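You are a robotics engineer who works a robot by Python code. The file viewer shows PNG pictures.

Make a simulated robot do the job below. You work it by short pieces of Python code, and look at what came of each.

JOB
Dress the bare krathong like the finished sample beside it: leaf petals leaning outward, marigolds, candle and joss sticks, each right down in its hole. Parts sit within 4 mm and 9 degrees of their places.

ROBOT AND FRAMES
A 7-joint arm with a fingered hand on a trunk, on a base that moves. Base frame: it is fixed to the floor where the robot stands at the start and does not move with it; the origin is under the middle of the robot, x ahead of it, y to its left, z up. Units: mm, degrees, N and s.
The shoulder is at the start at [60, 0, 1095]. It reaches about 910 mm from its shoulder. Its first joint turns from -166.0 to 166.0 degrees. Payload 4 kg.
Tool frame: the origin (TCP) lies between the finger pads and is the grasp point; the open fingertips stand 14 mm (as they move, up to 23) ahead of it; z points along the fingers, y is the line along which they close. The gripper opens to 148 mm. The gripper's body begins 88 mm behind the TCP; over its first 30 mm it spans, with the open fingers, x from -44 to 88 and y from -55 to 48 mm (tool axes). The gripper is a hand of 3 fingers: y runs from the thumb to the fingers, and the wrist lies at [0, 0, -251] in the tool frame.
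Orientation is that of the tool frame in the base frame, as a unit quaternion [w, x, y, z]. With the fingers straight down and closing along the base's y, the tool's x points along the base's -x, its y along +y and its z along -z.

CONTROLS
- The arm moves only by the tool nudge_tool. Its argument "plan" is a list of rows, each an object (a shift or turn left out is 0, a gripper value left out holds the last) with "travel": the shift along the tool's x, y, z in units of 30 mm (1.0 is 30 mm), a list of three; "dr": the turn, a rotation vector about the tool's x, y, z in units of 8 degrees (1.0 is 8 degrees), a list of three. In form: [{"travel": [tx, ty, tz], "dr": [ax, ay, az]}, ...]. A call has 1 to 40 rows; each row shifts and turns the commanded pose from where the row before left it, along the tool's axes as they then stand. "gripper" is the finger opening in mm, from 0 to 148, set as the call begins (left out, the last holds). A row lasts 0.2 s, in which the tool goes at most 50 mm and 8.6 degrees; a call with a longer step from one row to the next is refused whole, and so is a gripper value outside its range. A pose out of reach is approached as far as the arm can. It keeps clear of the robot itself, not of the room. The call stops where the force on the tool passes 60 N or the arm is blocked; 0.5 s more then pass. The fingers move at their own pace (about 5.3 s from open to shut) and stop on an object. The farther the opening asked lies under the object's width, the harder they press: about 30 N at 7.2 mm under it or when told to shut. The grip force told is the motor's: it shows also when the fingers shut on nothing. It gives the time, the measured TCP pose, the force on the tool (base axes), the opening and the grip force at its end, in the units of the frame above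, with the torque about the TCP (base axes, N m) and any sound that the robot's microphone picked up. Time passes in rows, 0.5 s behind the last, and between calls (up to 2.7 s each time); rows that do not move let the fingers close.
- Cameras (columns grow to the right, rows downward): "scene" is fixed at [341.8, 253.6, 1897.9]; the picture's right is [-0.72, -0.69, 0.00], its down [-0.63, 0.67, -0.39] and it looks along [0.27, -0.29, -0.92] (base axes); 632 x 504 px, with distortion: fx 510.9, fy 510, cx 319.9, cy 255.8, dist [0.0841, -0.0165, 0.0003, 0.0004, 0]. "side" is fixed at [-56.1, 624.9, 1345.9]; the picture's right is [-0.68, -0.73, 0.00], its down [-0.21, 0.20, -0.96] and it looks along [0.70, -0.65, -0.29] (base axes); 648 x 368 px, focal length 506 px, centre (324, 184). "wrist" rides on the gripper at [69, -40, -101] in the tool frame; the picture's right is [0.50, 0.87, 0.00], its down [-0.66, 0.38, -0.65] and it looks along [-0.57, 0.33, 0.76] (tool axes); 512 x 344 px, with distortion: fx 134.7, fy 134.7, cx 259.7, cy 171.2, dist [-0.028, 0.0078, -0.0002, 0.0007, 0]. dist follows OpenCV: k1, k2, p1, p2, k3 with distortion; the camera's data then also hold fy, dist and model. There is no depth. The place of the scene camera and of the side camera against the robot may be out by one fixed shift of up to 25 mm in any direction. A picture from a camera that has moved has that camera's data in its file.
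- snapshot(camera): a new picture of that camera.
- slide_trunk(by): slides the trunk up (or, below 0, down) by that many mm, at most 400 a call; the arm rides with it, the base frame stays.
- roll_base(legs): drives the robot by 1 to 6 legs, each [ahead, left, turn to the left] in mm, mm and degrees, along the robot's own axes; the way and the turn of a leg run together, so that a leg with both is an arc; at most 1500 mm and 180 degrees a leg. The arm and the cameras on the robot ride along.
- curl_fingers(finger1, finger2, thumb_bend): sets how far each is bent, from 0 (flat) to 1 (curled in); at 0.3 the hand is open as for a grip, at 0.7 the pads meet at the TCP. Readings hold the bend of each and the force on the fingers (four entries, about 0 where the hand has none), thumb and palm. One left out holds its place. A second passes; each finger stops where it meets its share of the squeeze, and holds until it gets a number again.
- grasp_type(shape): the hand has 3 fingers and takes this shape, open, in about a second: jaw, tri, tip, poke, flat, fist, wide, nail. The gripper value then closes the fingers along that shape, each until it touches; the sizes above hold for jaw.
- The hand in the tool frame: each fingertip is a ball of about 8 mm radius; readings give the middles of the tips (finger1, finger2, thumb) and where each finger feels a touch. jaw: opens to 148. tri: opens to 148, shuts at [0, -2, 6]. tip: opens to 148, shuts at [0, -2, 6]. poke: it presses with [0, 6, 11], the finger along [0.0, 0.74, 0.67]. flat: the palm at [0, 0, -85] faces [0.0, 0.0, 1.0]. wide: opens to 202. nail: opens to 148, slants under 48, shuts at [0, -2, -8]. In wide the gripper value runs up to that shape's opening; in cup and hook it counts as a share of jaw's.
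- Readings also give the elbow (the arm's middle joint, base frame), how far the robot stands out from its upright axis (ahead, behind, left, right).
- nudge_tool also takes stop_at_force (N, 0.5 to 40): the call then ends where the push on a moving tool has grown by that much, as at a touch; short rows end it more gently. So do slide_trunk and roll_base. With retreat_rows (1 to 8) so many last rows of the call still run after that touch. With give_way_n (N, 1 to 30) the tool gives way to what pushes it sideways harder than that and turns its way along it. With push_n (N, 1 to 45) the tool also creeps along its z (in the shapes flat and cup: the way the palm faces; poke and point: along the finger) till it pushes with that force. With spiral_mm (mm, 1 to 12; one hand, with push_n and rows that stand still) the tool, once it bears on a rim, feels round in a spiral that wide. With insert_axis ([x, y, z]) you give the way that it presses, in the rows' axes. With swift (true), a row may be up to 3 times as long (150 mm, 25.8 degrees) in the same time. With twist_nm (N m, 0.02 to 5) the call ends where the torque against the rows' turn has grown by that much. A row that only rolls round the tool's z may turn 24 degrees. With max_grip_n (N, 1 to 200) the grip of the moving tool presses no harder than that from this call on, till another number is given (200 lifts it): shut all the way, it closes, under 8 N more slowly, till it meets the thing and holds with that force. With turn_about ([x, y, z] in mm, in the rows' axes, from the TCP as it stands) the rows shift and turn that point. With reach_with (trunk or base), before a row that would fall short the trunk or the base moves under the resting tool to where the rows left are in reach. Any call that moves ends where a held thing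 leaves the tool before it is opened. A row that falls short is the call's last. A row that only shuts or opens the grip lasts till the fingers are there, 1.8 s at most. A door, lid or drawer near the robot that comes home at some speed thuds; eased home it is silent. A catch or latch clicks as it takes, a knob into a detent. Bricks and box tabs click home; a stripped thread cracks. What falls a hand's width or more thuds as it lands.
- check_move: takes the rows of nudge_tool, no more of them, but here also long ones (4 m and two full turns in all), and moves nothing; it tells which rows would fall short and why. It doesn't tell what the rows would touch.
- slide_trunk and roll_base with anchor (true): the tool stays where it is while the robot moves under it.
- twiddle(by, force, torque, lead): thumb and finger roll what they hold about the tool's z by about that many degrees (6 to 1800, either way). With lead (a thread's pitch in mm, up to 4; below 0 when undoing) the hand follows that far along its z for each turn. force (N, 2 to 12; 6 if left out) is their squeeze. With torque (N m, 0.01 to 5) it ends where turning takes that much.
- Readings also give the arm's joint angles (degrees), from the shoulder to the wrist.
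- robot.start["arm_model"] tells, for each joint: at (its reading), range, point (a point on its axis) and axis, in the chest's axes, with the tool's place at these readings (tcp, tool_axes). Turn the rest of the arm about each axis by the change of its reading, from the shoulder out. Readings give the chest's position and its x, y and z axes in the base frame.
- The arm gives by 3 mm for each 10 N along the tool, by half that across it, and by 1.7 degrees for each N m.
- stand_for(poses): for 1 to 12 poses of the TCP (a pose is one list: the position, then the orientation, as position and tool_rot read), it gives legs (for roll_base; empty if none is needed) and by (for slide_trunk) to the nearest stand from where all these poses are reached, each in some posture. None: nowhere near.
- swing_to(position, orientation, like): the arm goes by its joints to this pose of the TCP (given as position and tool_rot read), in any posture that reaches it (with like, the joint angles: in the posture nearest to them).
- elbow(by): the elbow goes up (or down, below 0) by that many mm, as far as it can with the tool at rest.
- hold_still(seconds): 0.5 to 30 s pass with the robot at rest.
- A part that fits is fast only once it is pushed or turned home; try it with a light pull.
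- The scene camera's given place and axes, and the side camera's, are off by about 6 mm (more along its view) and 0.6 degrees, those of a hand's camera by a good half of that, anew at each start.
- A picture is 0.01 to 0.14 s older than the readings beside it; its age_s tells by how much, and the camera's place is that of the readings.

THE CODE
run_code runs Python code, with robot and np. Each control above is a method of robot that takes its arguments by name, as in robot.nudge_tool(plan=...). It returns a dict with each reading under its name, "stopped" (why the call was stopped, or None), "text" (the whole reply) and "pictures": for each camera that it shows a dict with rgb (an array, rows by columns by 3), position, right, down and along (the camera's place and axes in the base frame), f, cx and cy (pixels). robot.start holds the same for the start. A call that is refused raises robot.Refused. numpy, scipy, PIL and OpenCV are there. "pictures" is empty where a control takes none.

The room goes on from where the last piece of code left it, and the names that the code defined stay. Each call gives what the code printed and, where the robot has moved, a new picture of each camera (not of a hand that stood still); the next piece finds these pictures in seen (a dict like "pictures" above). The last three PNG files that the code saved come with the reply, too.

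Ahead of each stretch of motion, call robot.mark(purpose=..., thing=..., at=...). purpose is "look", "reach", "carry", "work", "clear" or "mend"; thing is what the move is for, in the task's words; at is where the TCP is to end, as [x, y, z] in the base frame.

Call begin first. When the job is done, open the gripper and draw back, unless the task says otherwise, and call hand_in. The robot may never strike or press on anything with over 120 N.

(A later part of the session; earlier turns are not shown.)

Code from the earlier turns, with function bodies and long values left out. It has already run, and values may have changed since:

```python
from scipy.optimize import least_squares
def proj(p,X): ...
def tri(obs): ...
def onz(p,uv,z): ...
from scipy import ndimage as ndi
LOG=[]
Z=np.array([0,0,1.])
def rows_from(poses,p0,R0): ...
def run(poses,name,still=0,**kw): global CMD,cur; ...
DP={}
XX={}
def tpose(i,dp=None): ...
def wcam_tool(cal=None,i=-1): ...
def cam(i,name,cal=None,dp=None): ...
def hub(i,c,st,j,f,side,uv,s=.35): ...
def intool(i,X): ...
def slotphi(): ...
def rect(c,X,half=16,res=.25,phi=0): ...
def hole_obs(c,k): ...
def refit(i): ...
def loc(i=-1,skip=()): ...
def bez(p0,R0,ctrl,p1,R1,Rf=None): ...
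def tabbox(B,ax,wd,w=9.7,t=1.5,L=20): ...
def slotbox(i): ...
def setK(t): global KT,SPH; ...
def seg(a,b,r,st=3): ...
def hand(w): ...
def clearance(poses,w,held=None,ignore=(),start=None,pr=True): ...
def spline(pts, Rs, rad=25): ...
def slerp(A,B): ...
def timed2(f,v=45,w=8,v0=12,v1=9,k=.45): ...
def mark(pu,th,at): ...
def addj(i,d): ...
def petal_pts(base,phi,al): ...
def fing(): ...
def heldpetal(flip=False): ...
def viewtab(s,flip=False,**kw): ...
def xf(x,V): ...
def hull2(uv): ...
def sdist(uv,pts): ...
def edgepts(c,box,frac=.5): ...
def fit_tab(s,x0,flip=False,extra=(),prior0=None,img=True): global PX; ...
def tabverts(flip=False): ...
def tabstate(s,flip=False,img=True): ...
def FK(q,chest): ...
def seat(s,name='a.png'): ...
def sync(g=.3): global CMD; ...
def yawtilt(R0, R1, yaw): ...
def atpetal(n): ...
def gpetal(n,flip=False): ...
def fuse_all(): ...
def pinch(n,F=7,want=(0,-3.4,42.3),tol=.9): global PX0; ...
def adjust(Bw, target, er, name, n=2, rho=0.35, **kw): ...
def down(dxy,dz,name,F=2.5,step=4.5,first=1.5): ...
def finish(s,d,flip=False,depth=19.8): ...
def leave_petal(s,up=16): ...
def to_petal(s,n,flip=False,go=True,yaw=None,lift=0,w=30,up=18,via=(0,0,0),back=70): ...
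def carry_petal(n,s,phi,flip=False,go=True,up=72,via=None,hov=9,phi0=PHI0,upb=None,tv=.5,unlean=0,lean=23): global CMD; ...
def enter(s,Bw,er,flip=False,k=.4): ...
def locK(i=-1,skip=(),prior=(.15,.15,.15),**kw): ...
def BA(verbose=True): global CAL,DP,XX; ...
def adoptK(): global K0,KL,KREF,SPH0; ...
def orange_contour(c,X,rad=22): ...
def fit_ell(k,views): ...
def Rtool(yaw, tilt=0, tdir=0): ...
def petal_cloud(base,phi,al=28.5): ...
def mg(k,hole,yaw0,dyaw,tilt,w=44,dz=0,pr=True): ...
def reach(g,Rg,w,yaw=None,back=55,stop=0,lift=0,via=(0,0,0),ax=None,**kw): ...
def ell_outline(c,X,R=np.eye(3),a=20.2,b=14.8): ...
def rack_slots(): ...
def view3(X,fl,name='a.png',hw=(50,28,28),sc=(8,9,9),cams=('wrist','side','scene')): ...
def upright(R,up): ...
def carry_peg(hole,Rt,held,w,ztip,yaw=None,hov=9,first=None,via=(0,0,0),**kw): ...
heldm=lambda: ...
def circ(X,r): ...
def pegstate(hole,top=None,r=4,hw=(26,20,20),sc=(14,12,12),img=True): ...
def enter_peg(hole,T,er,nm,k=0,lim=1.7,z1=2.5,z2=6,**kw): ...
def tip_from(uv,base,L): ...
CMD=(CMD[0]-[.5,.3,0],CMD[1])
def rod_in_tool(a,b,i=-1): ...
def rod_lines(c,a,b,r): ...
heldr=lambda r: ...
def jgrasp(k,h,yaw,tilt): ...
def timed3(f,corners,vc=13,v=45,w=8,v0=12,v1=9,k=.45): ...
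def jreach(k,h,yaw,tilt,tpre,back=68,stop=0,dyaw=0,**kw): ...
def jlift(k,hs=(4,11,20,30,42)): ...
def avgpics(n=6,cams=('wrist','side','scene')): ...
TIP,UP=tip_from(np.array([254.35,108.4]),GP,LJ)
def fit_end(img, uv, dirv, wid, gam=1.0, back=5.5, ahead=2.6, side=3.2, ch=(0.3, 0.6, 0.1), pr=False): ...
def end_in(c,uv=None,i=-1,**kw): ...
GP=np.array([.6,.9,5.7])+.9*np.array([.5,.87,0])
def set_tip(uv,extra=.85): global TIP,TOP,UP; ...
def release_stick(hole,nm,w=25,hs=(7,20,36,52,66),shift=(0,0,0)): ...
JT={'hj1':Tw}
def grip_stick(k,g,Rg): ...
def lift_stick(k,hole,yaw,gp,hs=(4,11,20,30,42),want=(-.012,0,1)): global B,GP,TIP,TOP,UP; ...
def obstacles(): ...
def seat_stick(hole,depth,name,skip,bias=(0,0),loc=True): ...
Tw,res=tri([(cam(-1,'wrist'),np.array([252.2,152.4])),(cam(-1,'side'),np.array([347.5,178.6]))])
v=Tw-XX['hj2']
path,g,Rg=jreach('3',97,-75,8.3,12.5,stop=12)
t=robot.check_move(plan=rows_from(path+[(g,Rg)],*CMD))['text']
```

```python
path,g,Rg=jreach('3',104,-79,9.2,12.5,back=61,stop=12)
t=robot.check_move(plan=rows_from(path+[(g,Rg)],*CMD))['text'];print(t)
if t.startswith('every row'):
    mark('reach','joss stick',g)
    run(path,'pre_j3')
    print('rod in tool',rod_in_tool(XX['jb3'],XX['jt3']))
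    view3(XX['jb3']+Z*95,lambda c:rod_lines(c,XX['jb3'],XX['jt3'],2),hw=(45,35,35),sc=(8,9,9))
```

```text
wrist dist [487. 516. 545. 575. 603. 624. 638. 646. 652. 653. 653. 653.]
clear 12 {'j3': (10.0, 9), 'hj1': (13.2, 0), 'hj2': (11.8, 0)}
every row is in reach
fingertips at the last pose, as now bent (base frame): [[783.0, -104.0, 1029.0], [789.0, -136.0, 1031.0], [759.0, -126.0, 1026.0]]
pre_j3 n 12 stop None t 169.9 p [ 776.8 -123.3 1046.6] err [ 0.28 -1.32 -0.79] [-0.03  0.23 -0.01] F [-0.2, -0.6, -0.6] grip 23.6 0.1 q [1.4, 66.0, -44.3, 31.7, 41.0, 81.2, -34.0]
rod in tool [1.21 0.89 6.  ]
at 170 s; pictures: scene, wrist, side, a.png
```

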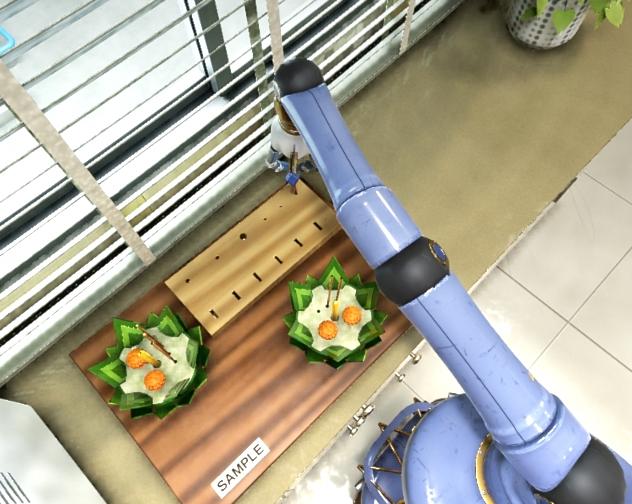

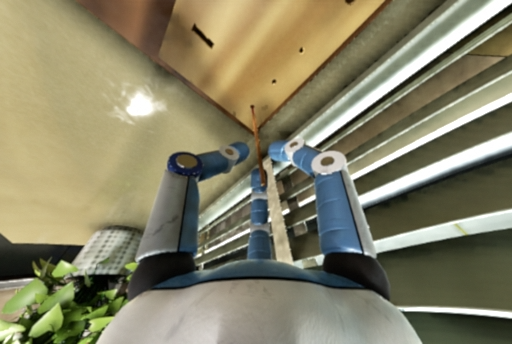

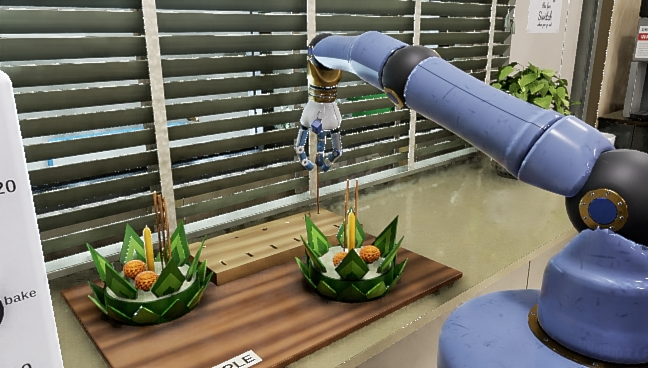

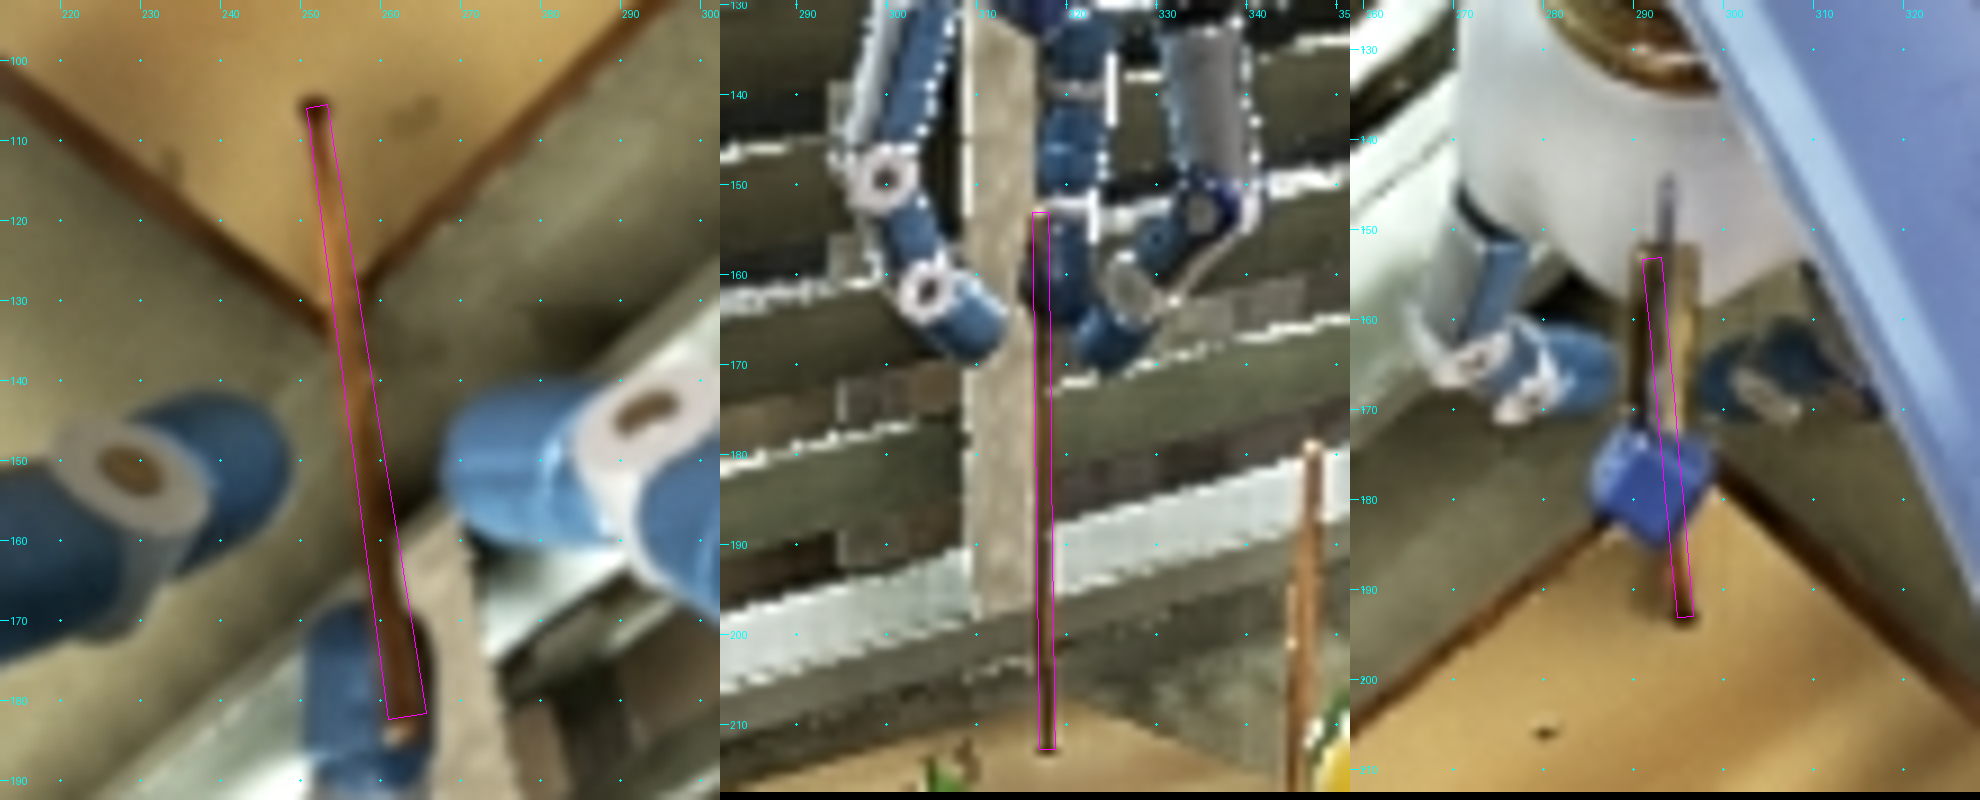

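```python
Tw=onz(cam(-1,'wrist'),np.array([262.5,184.4]),1069.);print(Tw-XX['jt3']);XX['jt3']=Tw
g,Rg,u,az=jgrasp('3',104,-79,9.2)
grip_stick('3',g+np.array([-.6,.3,0]),Rg)
```

```text
[ 0.07 -1.5   1.49]
[-0.62 -1.35 -0.03]
at_j3 n 2 stop None t 170.6 p [ 775.8 -122.4 1033.9] err [-0.19 -0.74 -1.47] [-0.01  0.23 -0.01] F [0.1, 0.6, 0.5] grip 23.6 0.1 q [0.4, 65.8, -44.0, 34.9, 40.9, 78.9, -35.0]
rod in tool [0.52 0.65 6.  ]
shut_j3 n 3 stop None t 172.6 p [ 776.6 -121.7 1034.3] err [ 0.61 -0.04 -1.07] [-0.17  0.21 -0.02] F [0.3, 0.3, 0.6] grip 2.0 6.6 q [0.3, 65.8, -44.0, 35.0, 40.9, 78.8, -35.0]
{'grip_width': 2.0, 'finger_force': 6.6, 'finger forces': [5.7, 5.8, 0.0, 0.1, 5.8, 0.0], 'fingertips': [[7.4, 3.5, 6.3], [-6.7, 4.8, 5.9], [-0.5, -8.2, 5.2]], 'touch': [[1.5, 1.3, 5.6], [-1.7, 0.3, 5.8], [0.3, -1.6, 6.2]]}
at 173 s; pictures: scene, wrist, side, a.png
```

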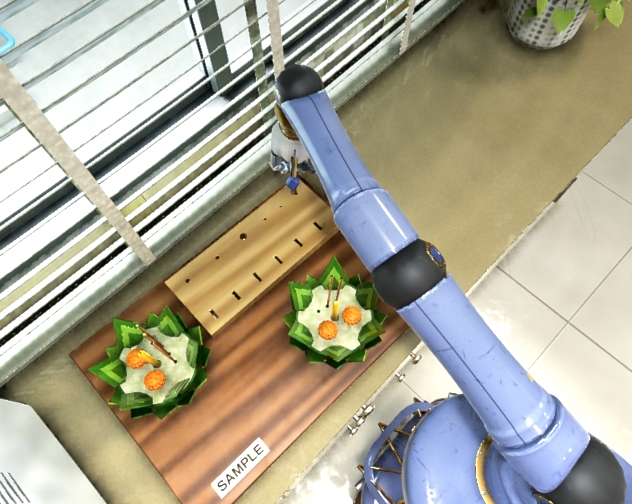

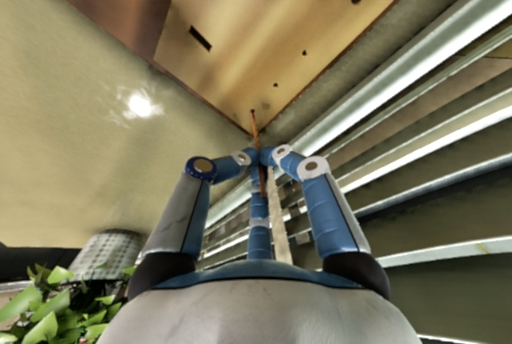

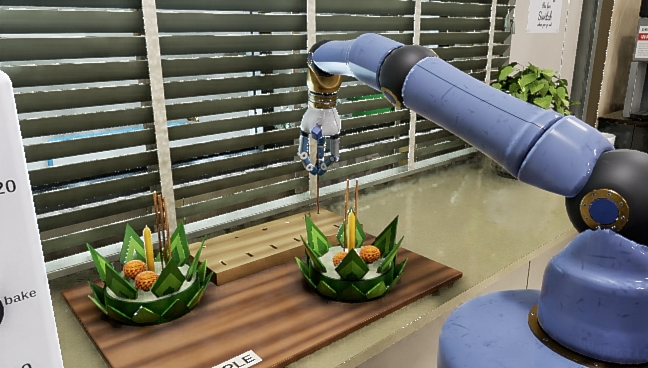

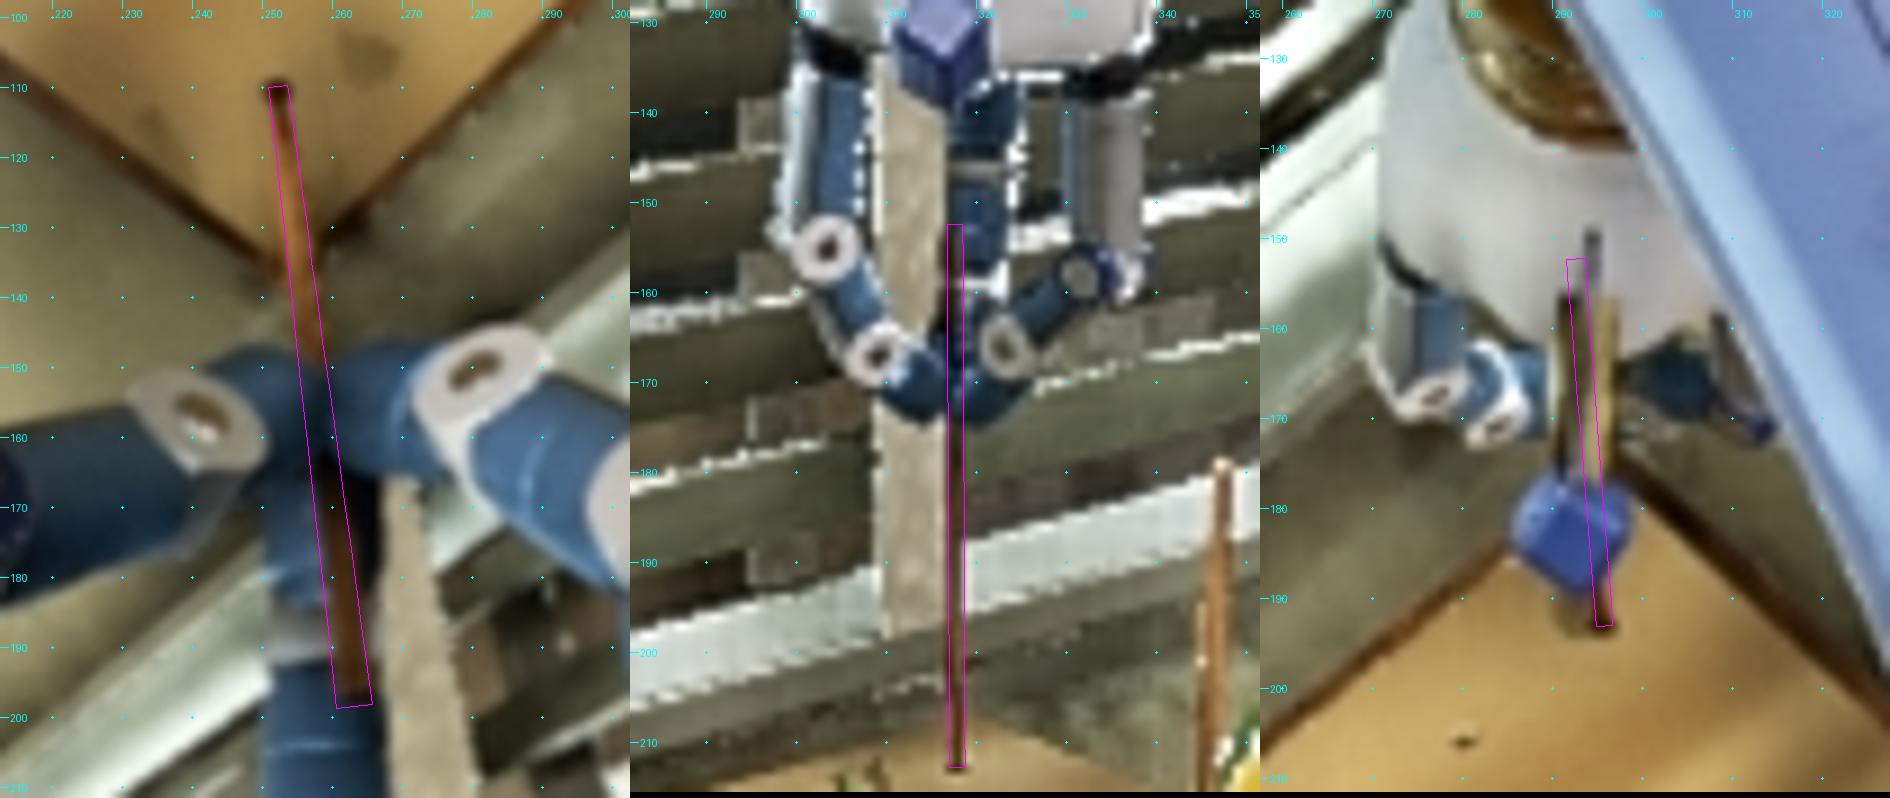

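```python
lift_stick('3','hj3',-82,(.2,.1,5.8),want=(-.005,0,1))
```

```text
lean [ 2.55 -2.57 99.93] L 126.51218931357059 [[263.85 197.74]
 [251.37 102.93]
 [252.28 109.85]]
wrist dist [647. 644. 641. 644. 647.]
every row is in reach
fingertips at the last pose, as now bent (base frame): [[776.0, -112.0, 1071.0], [779.0, -126.0, 1072.0], [766.0, -121.0, 1070.0]]
lift_j3 n 5 stop None t 174.1 p [ 774.5 -118.6 1074.9] err [ 2.28  0.4  -1.91] [0.08 0.13 0.1 ] F [-0.1, 0.7, -0.1] grip 2.0 7.1 q [-1.7, 61.1, -44.7, 38.0, 39.2, 78.7, -35.2]
{'grip_width': 2.0, 'finger_force': 7.1, 'finger forces': [5.7, 5.7, 0.0, 0.1, 5.6, 0.0], 'fingertips': [[7.4, 3.5, 6.3], [-6.1, 4.3, 5.1], [-0.5, -8.2, 5.2]], 'touch': [[2.4, 1.2, 5.7], [-1.7, 0.9, 5.8], [-0.5, -2.3, 6.4]]}
at 174 s; pictures: scene, wrist, side, a.png
```

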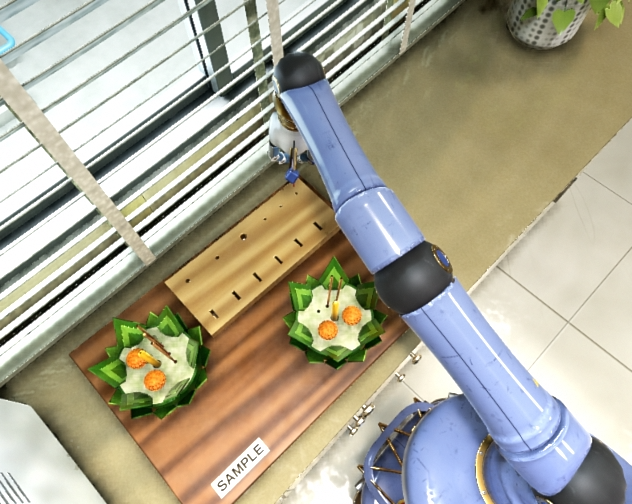

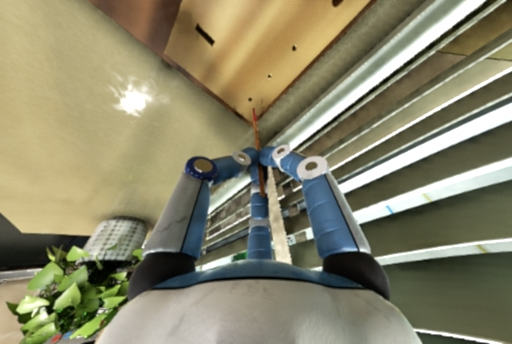

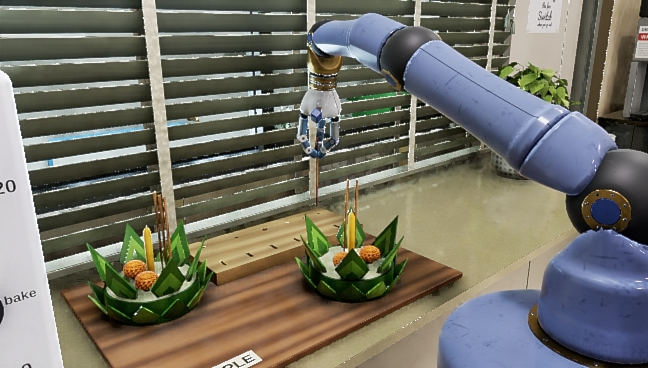

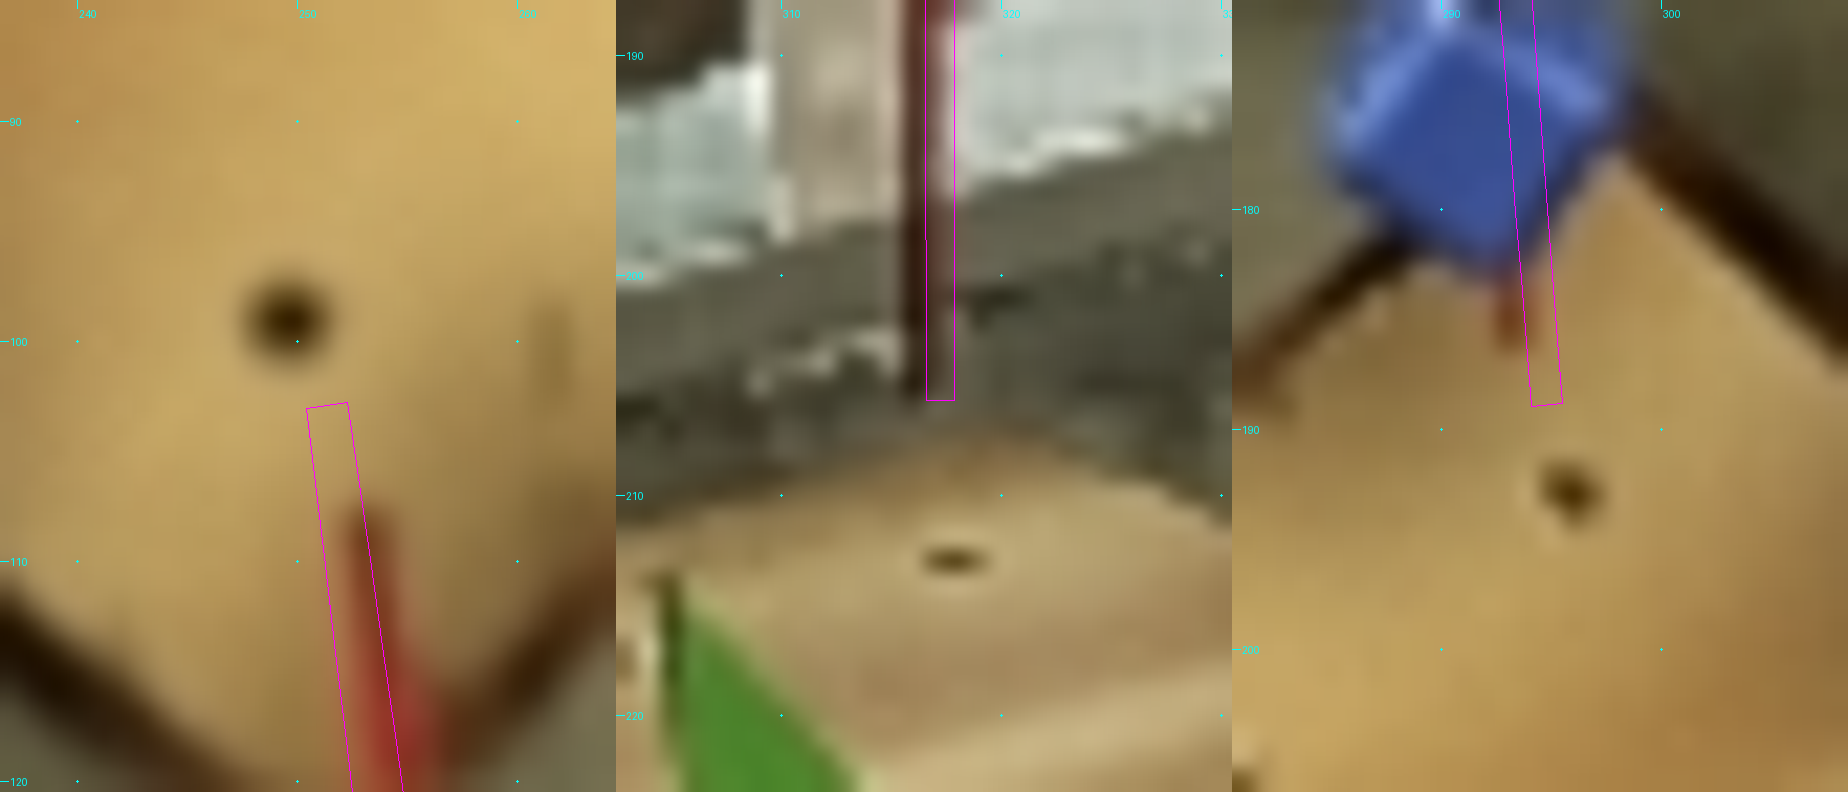

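```python
cs={c:cam(-1,c) for c in('wrist','side','scene')}
a=end_in('wrist',(253.2,107.5))
Tw,res=tri([(cs['wrist'],a),(cs['side'],np.array([316.2,205.6])),(cs['scene'],np.array([293.3,186.5]))]);print(Tw,res)
t_=intool(-1,[Tw])[0];print(t_,TIP,np.linalg.norm(t_-GP))
LJ=127.0;set_tip(a);TOP=GP+UP*40;print(TIP,UP)
sync()
for yaw in(-60,-70,-75,-80,-85,-90):
    R1=upright(Rtool(yaw),UP);e=(XX['hj3']-Z*22-R1@TIP,R1);e0=(e[0]+Z*70,R1)
    f=lambda w:{k:v[0] for k,v in clearance([(e[0]+Z*40,R1),(e[0]+Z*20,R1),e],w,start=e0,pr=False).items()}
    print(yaw,f(1),f(25))
path=carry_peg('hj3',Rtool(-80),heldr(2),1,1032,yaw=0,hov=22,first=np.array([-62,52,85]))
print(robot.check_move(plan=rows_from(path,*CMD))['text'])
```

```text
[252.98 107.51] sig 0.61 c 0.26 bg 0.56 rms 0.010
[ 782.97 -122.6   940.42] [array([ 0.46, -0.36]), array([0.08, 0.02]), array([ 0.28, -0.24])]
[  7.36 -14.08 134.43] [ 12.39 -20.31 130.06] 129.6028588752629
az [ 0.75 -0.66 -0.  ] top px [[263.75 203.43]]
[  6.52 -14.24 131.89] [-0.05  0.11 -0.99]
-60 {'hc': 8.1, 'hj1': 12.6, 'hj2': 10.6} {'hc': 2.6, 'hj1': 11.0, 'hj2': 10.0}
-70 {'hc': 7.7, 'hj1': 17.4, 'hj2': 13.1} {'hc': 1.7, 'hj1': 17.5, 'hj2': 13.5}
-75 {'hc': 8.1, 'hj1': 19.7, 'hj2': 11.5} {'hc': 2.2, 'hj1': 20.7, 'hj2': 13.0}
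-80 {'hc': 8.7, 'hj1': 22.1, 'hj2': 9.5} {'hc': 3.2, 'hj1': 23.6, 'hj2': 11.3}
-85 {'hc': 9.7, 'hj1': 23.8, 'hj2': 7.4} {'hc': 4.6, 'hj1': 25.6, 'hj2': 9.5}
-90 {'hc': 11.0, 'hj1': 21.7, 'hj2': 5.4} {'hc': 6.3, 'hj1': 23.5, 'hj2': 7.7}
clear 12 {'hm2': (24.7, 11), 'hc': (25.3, 9), 's6': (28.1, 11), 'hj1': (25.7, 11), 'hj2': (15.1, 11), 'kr': (20.0, 11), 'rack': (20.1, 0)}
every row is in reach
fingertips at the last pose, as now bent (base frame): [[555.0, 51.0, 1089.0], [558.0, 37.0, 1090.0], [545.0, 42.0, 1089.0]]
at 174 s; pictures: scene, wrist, side
```

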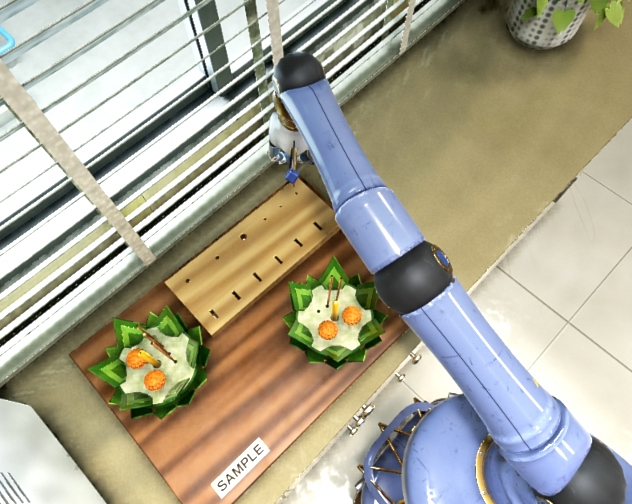

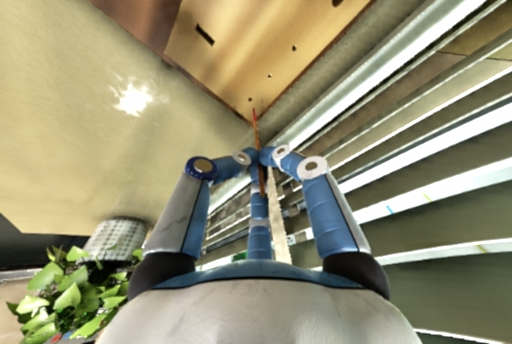

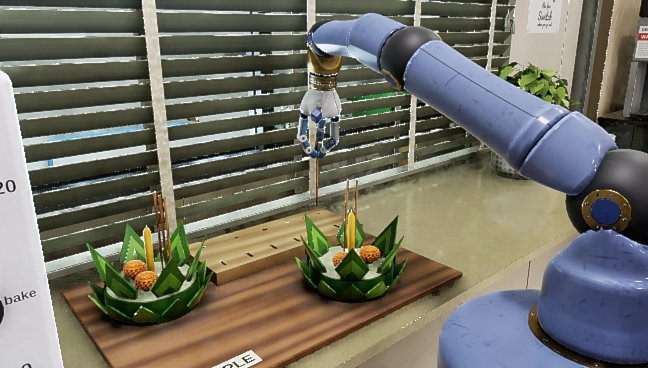

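```python
LJ=127.6;set_tip(a);TOP=GP+UP*40
path=carry_peg('hj3',Rtool(-84),heldr(2),1,1032,yaw=0,hov=22,first=np.array([-62,52,85]))
t=robot.check_move(plan=rows_from(path,*CMD))['text'];print(t)
if t.startswith('every row'):
    run(path,'hov_j3');fing();locK();d,er,T=pegstate('hj3',top=167,r=2.7,hw=(18,18,18),sc=(18,14,16))
```

```text
az [ 0.75 -0.66 -0.  ] top px [[263.75 203.37]]
clear 12 {'hm2': (24.7, 11), 'hc': (25.3, 10), 's6': (28.1, 11), 'hj1': (27.6, 11), 'hj2': (14.5, 11), 'kr': (20.0, 11), 'rack': (19.5, 0)}
every row is in reach
fingertips at the last pose, as now bent (base frame): [[556.0, 51.0, 1089.0], [557.0, 37.0, 1091.0], [545.0, 43.0, 1089.0]]
hov_j3 n 12 stop None t 176.9 p [ 550.7   43.5 1095.1] err [-1.54 -0.43  0.35] [-0.    0.07  0.01] F [0.5, 0.0, 0.1] grip 2.0 6.9 q [-55.1, 23.3, -63.3, 107.0, 23.0, 57.0, -22.8]
{'grip_width': 2.0, 'finger_force': 6.9, 'finger forces': [5.7, 5.6, 0.0, 0.1, 5.7, 0.0], 'fingertips': [[7.4, 3.5, 6.3], [-6.1, 4.3, 5.1], [-0.5, -8.2, 5.2]], 'touch': [[2.7, 1.0, 6.3], [-2.1, 0.6, 4.8], [0.5, -1.6, 6.0]]}
K [-15.96  -0.34 -11.63] dp [ 0.3   0.27 -0.    0.03 -0.03  0.  ] wr.hj3:0.09
tip-hole [-1.12 -0.51 22.79] tilt [ 0.07  0.   -0.  ] lag [-1.13 -0.66  0.79]
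at 177 s; pictures: scene, wrist, side, a.png
```

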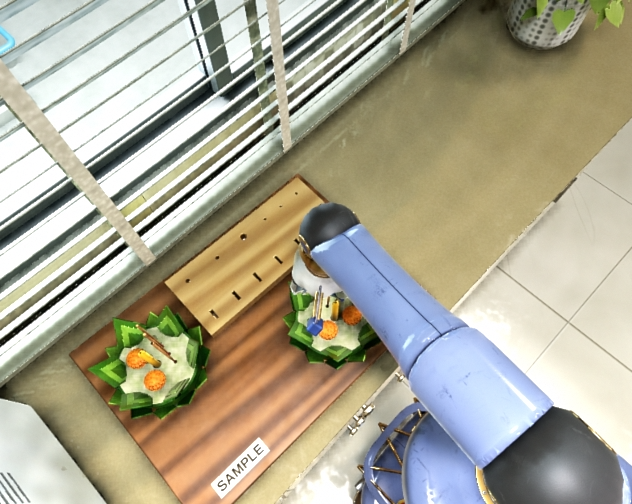

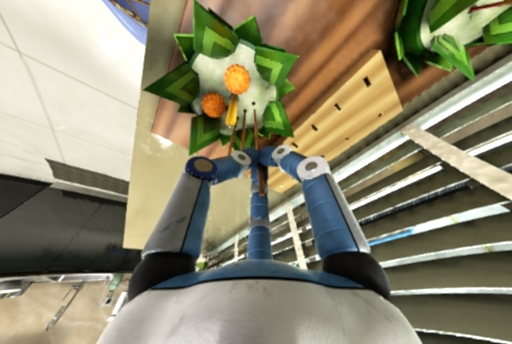

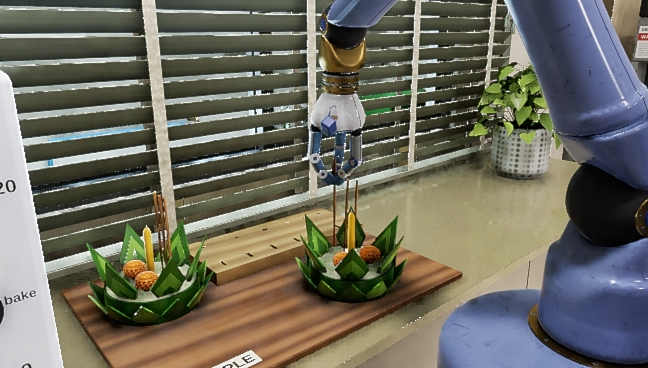

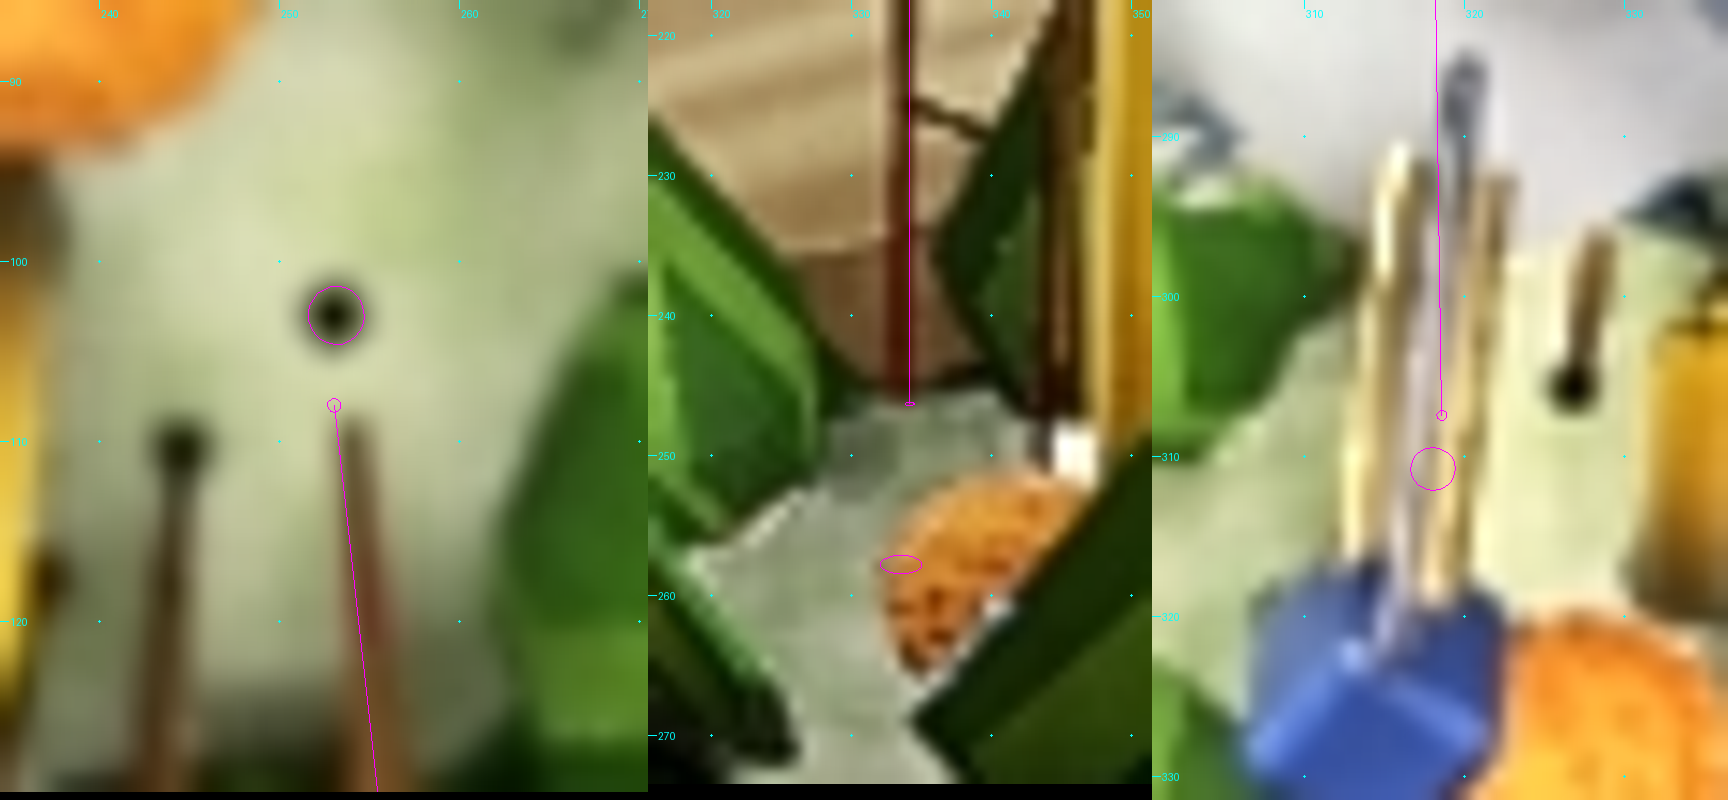

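```python
a=(end_in('wrist',(254,108.7),ahead=2.3)+end_in('wrist',(254,108.7),gam=2.2,ahead=2.3))/2
assert np.linalg.norm(a-[254,108.7])<.6
wc=cam(-1,'wrist');o3=hole_obs(wc,'hj3');print(o3);IH=len(LOG)-1
import cv2
def patch(c,X,half,st=.25):
    s=np.arange(-half,half+1e-6,st);xx,yy=np.meshgrid(s,s);W=X+np.stack([xx,yy,0*xx],-1);uv=proj(c,W.reshape(-1,3)).reshape(len(s),len(s),2)
    return np.stack([ndi.map_coordinates(c['rgb'][...,k].astype(float),[uv[...,1],uv[...,0]],order=3) for k in range(3)],-1),np.hypot(xx,yy)<half
def shift_between(i0,i1):
    out=[]
    for X,half,fn in((XX['hm1']+Z*16,22,lambda m:(m[...,0]-m[...,1])/(m[...,0]+m[...,1]+20)),(XX['hm2']+Z*16,22,lambda m:(m[...,0]-m[...,2])/(m[...,0]+m[...,2]+20)),(XX['hj2'],5,lambda m:m[...,1])):
        A,mk=patch(cam(i0,'wrist'),X,half,.5);A=fn(A)[mk];c1=cam(i1,'wrist');nz=lambda v:(v-v.mean())/v.std()
        r=least_squares(lambda x:nz(fn(patch(c1,X+np.r_[x-1,0],half,.5)[0])[mk])-nz(A),[1,1],diff_step=.02);out.append(r.x-1)
    return np.array(out)
LJ=127.6;set_tip(a);TOP=GP+UP*40
d,er,T=pegstate('hj3',img=False);print(proj(cam(-1,'side'),[T]))
sync();adjust(T,XX['hj3']+o3[1]+Z*3,er*0,'adj_j3',n=3)
DP[len(LOG)-1]=DP[IH].copy();s=shift_between(IH,-1);print(s);DP[len(LOG)-1][:2]-=np.average(s,0,[1,1,2])
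d,er,T=pegstate('hj3',top=167,r=2.7,hw=(18,18,18),sc=(18,14,16));print(d-o3[1])
```

```text
[253.93 108.79] sig 0.63 c 0.46 bg 0.79 rms 0.013
   [253.93 108.55] sig 0.75 c 0.57 bg 0.60 rms 0.018
(array([253.09, 103.04]), array([-0.12, -0.11,  0.  ]), np.float64(0.8364411545196702))
az [ 0.66 -0.75 -0.  ] top px [[263.04 202.91]]
tip-hole [ 1.16 -1.2  22.86] tilt [-0.24 -1.02  0.  ] lag [-1.13 -0.66  0.79]
[[333.58 245.84]]
adj_j3 n 3 stop None t 177.9 p [ 547.8   43.9 1077.2] err [-2.54 -0.76  1.88] [-0.11 -0.01  0.08] F [0.5, -0.5, 0.6] grip 2.0 6.8 q [-54.1, 24.2, -61.7, 109.2, 24.5, 54.0, -23.8]
[[-0.14 -0.21]
 [-0.11 -0.7 ]
 [-0.13 -0.93]]
tip-hole [-0.97 -0.19  4.7 ] tilt [-0.33 -1.09  0.  ] lag [-1.52 -0.17  2.05]
[-0.85 -0.08  4.7 ]
at 178 s; pictures: scene, wrist, side, a.png
```

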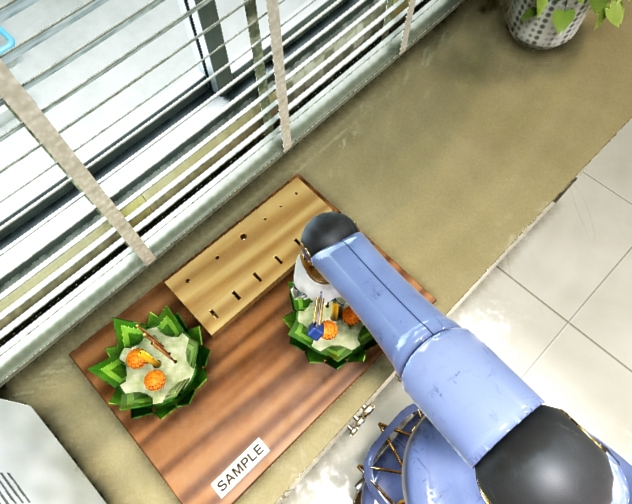

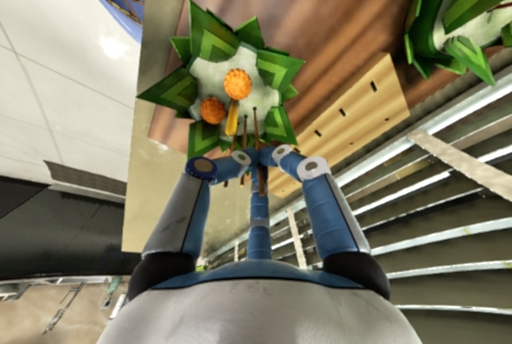

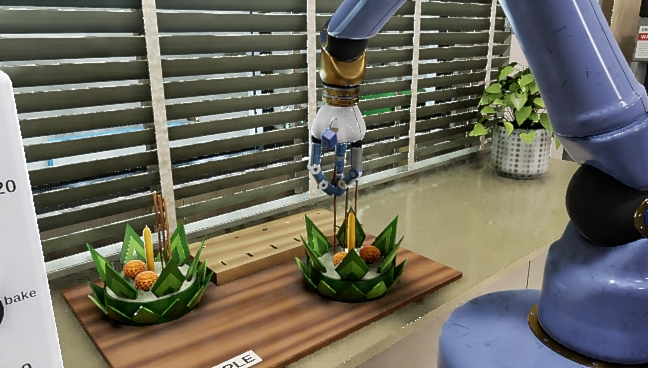

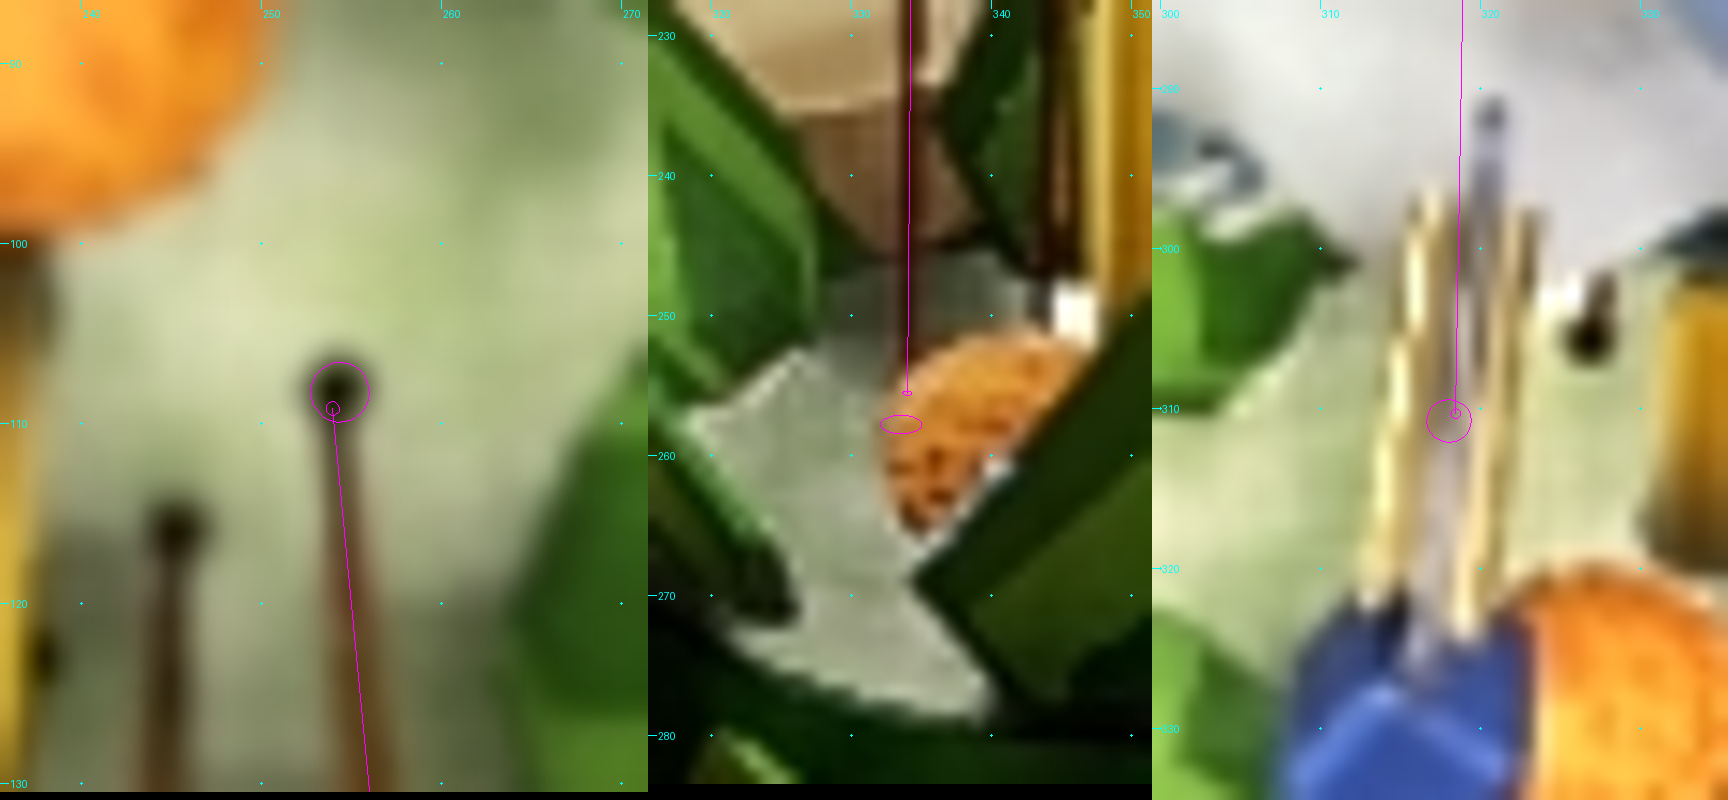

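```python
down(np.array([.2,-.05]),8.5,'ins_j3',F=2.2,step=3.8)
DP[len(LOG)-1]=DP[IH].copy();s=shift_between(IH,-1);print(s);DP[len(LOG)-1][:2]-=np.average(s,0,[1,1,2])
d,er,T=pegstate('hj3',top=167,r=2.7,hw=(30,22,20),sc=(10,7,10));fing()
```

```text
ins_j3 n 3 stop None t 178.9 p [ 549.9   44.9 1067.8] err [-0.64  0.29  0.98] [-0.01 -0.09 -0.  ] F [0.7, -0.1, 0.7] grip 2.0 7.3 q [-53.1, 25.1, -60.6, 109.9, 25.5, 52.7, -24.5]
[[ 0.7   0.64]
 [ 0.47 -0.35]
 [ 0.52 -0.87]]
tip-hole [-0.33  0.51 -5.24] tilt [-0.28 -1.12  0.  ] lag [-1.15  0.45  0.61]
{'grip_width': 2.0, 'finger_force': 7.3, 'finger forces': [5.8, 5.7, 0.0, 0.0, 5.6, 0.0], 'fingertips': [[7.4, 3.5, 6.3], [-6.1, 4.3, 5.1], [-0.5, -8.2, 5.2]], 'touch': [[1.1, 0.9, 5.5], [-1.9, 0.7, 4.7], [-0.2, -2.2, 6.0]]}
at 179 s; pictures: scene, wrist, side, a.png
```

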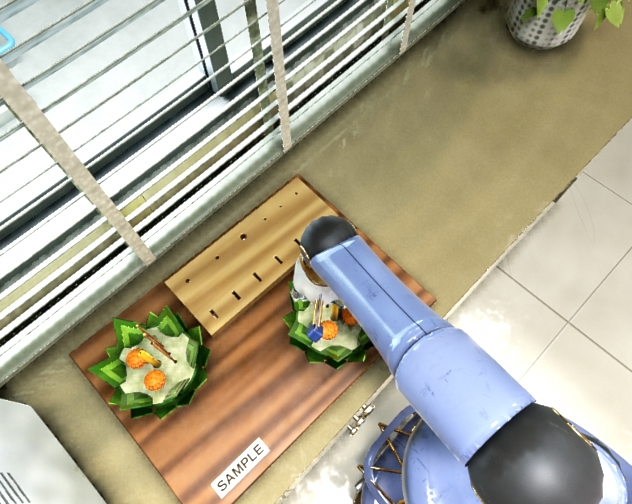

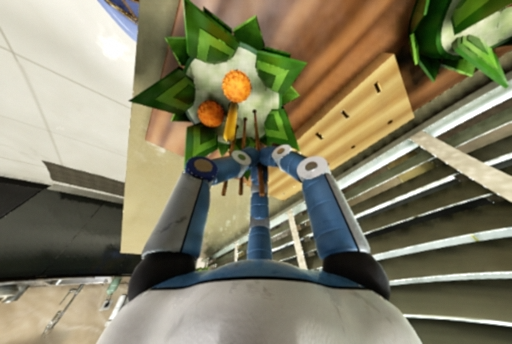

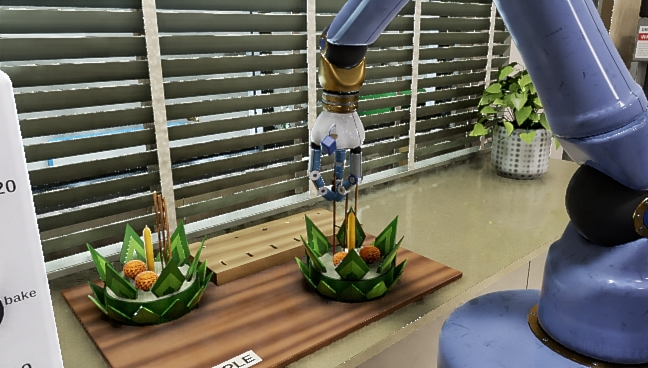

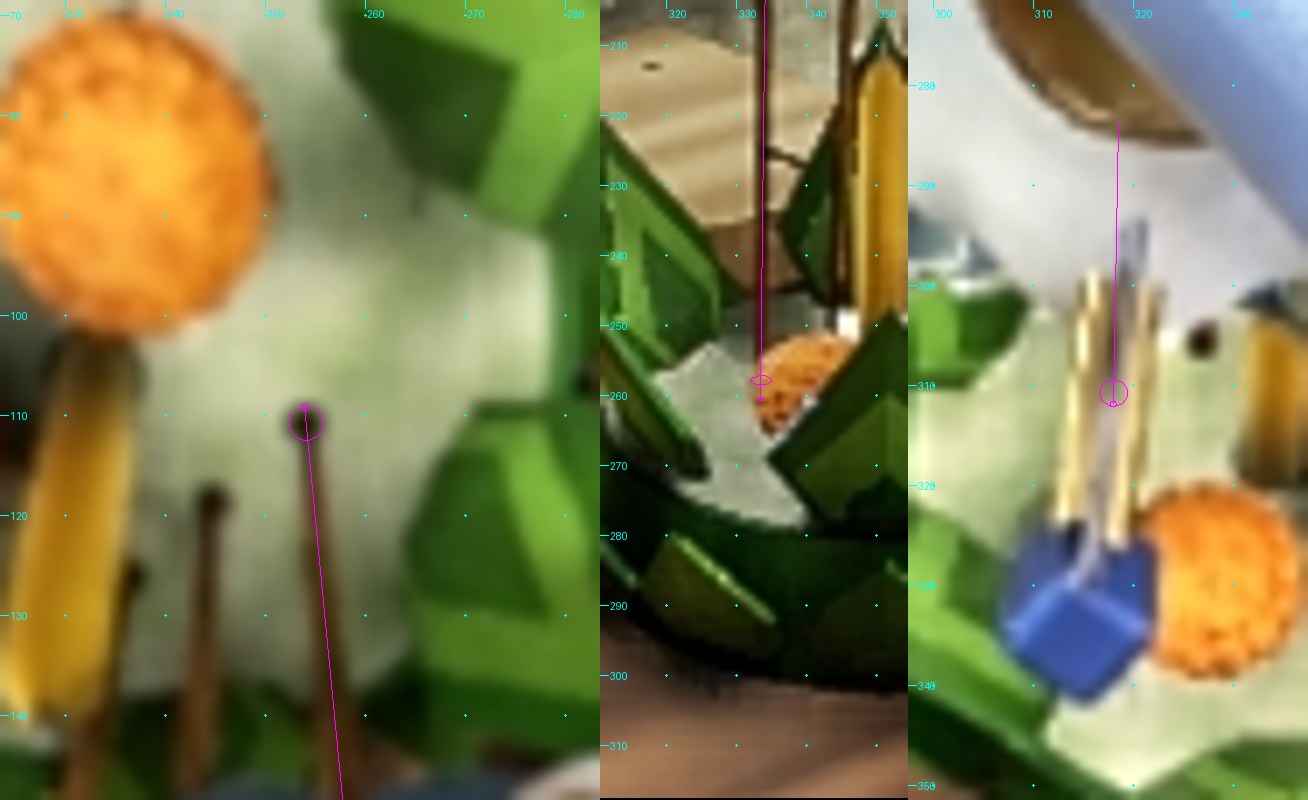

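```python
d,er,T=seat_stick('hj3',21.3,'seat_j3',['hj3'],bias=(.3,0),loc=False)
```

```text
grip-hole [ -2.83   1.13 122.34] [ 2.55 -0.9 ] 15.446523100269292
clear 4 {'hc': (10.7, 3), 'hj1': (23.9, 2), 'hj2': (7.3, 0)}
seat_j3 n 4 stop None t 180.1 p [ 552.1   42.5 1050.2] err [-1.   -1.21 -1.17] [-0.11 -0.01  0.15] F [0.0, -0.3, 0.6] grip 2.0 7.2 q [-51.8, 27.4, -60.0, 110.7, 28.6, 51.1, -27.2]
tip-hole [  1.76  -3.01 -22.17] tilt [-0.38 -0.98  0.  ] lag [-1.29 -1.94 -0.87]
{'grip_width': 2.0, 'finger_force': 7.2, 'finger forces': [5.8, 5.8, 0.0, 0.0, 5.7, 0.0], 'fingertips': [[7.4, 3.5, 6.3], [-6.1, 4.3, 5.1], [-0.5, -8.2, 5.2]], 'touch': [[1.3, 0.7, 4.9], [-1.7, 1.1, 4.7], [-0.1, -2.8, 5.8]]}
grip-hole [ -0.43  -2.17 105.41]
at 180 s; pictures: scene, wrist, side, a.png
```

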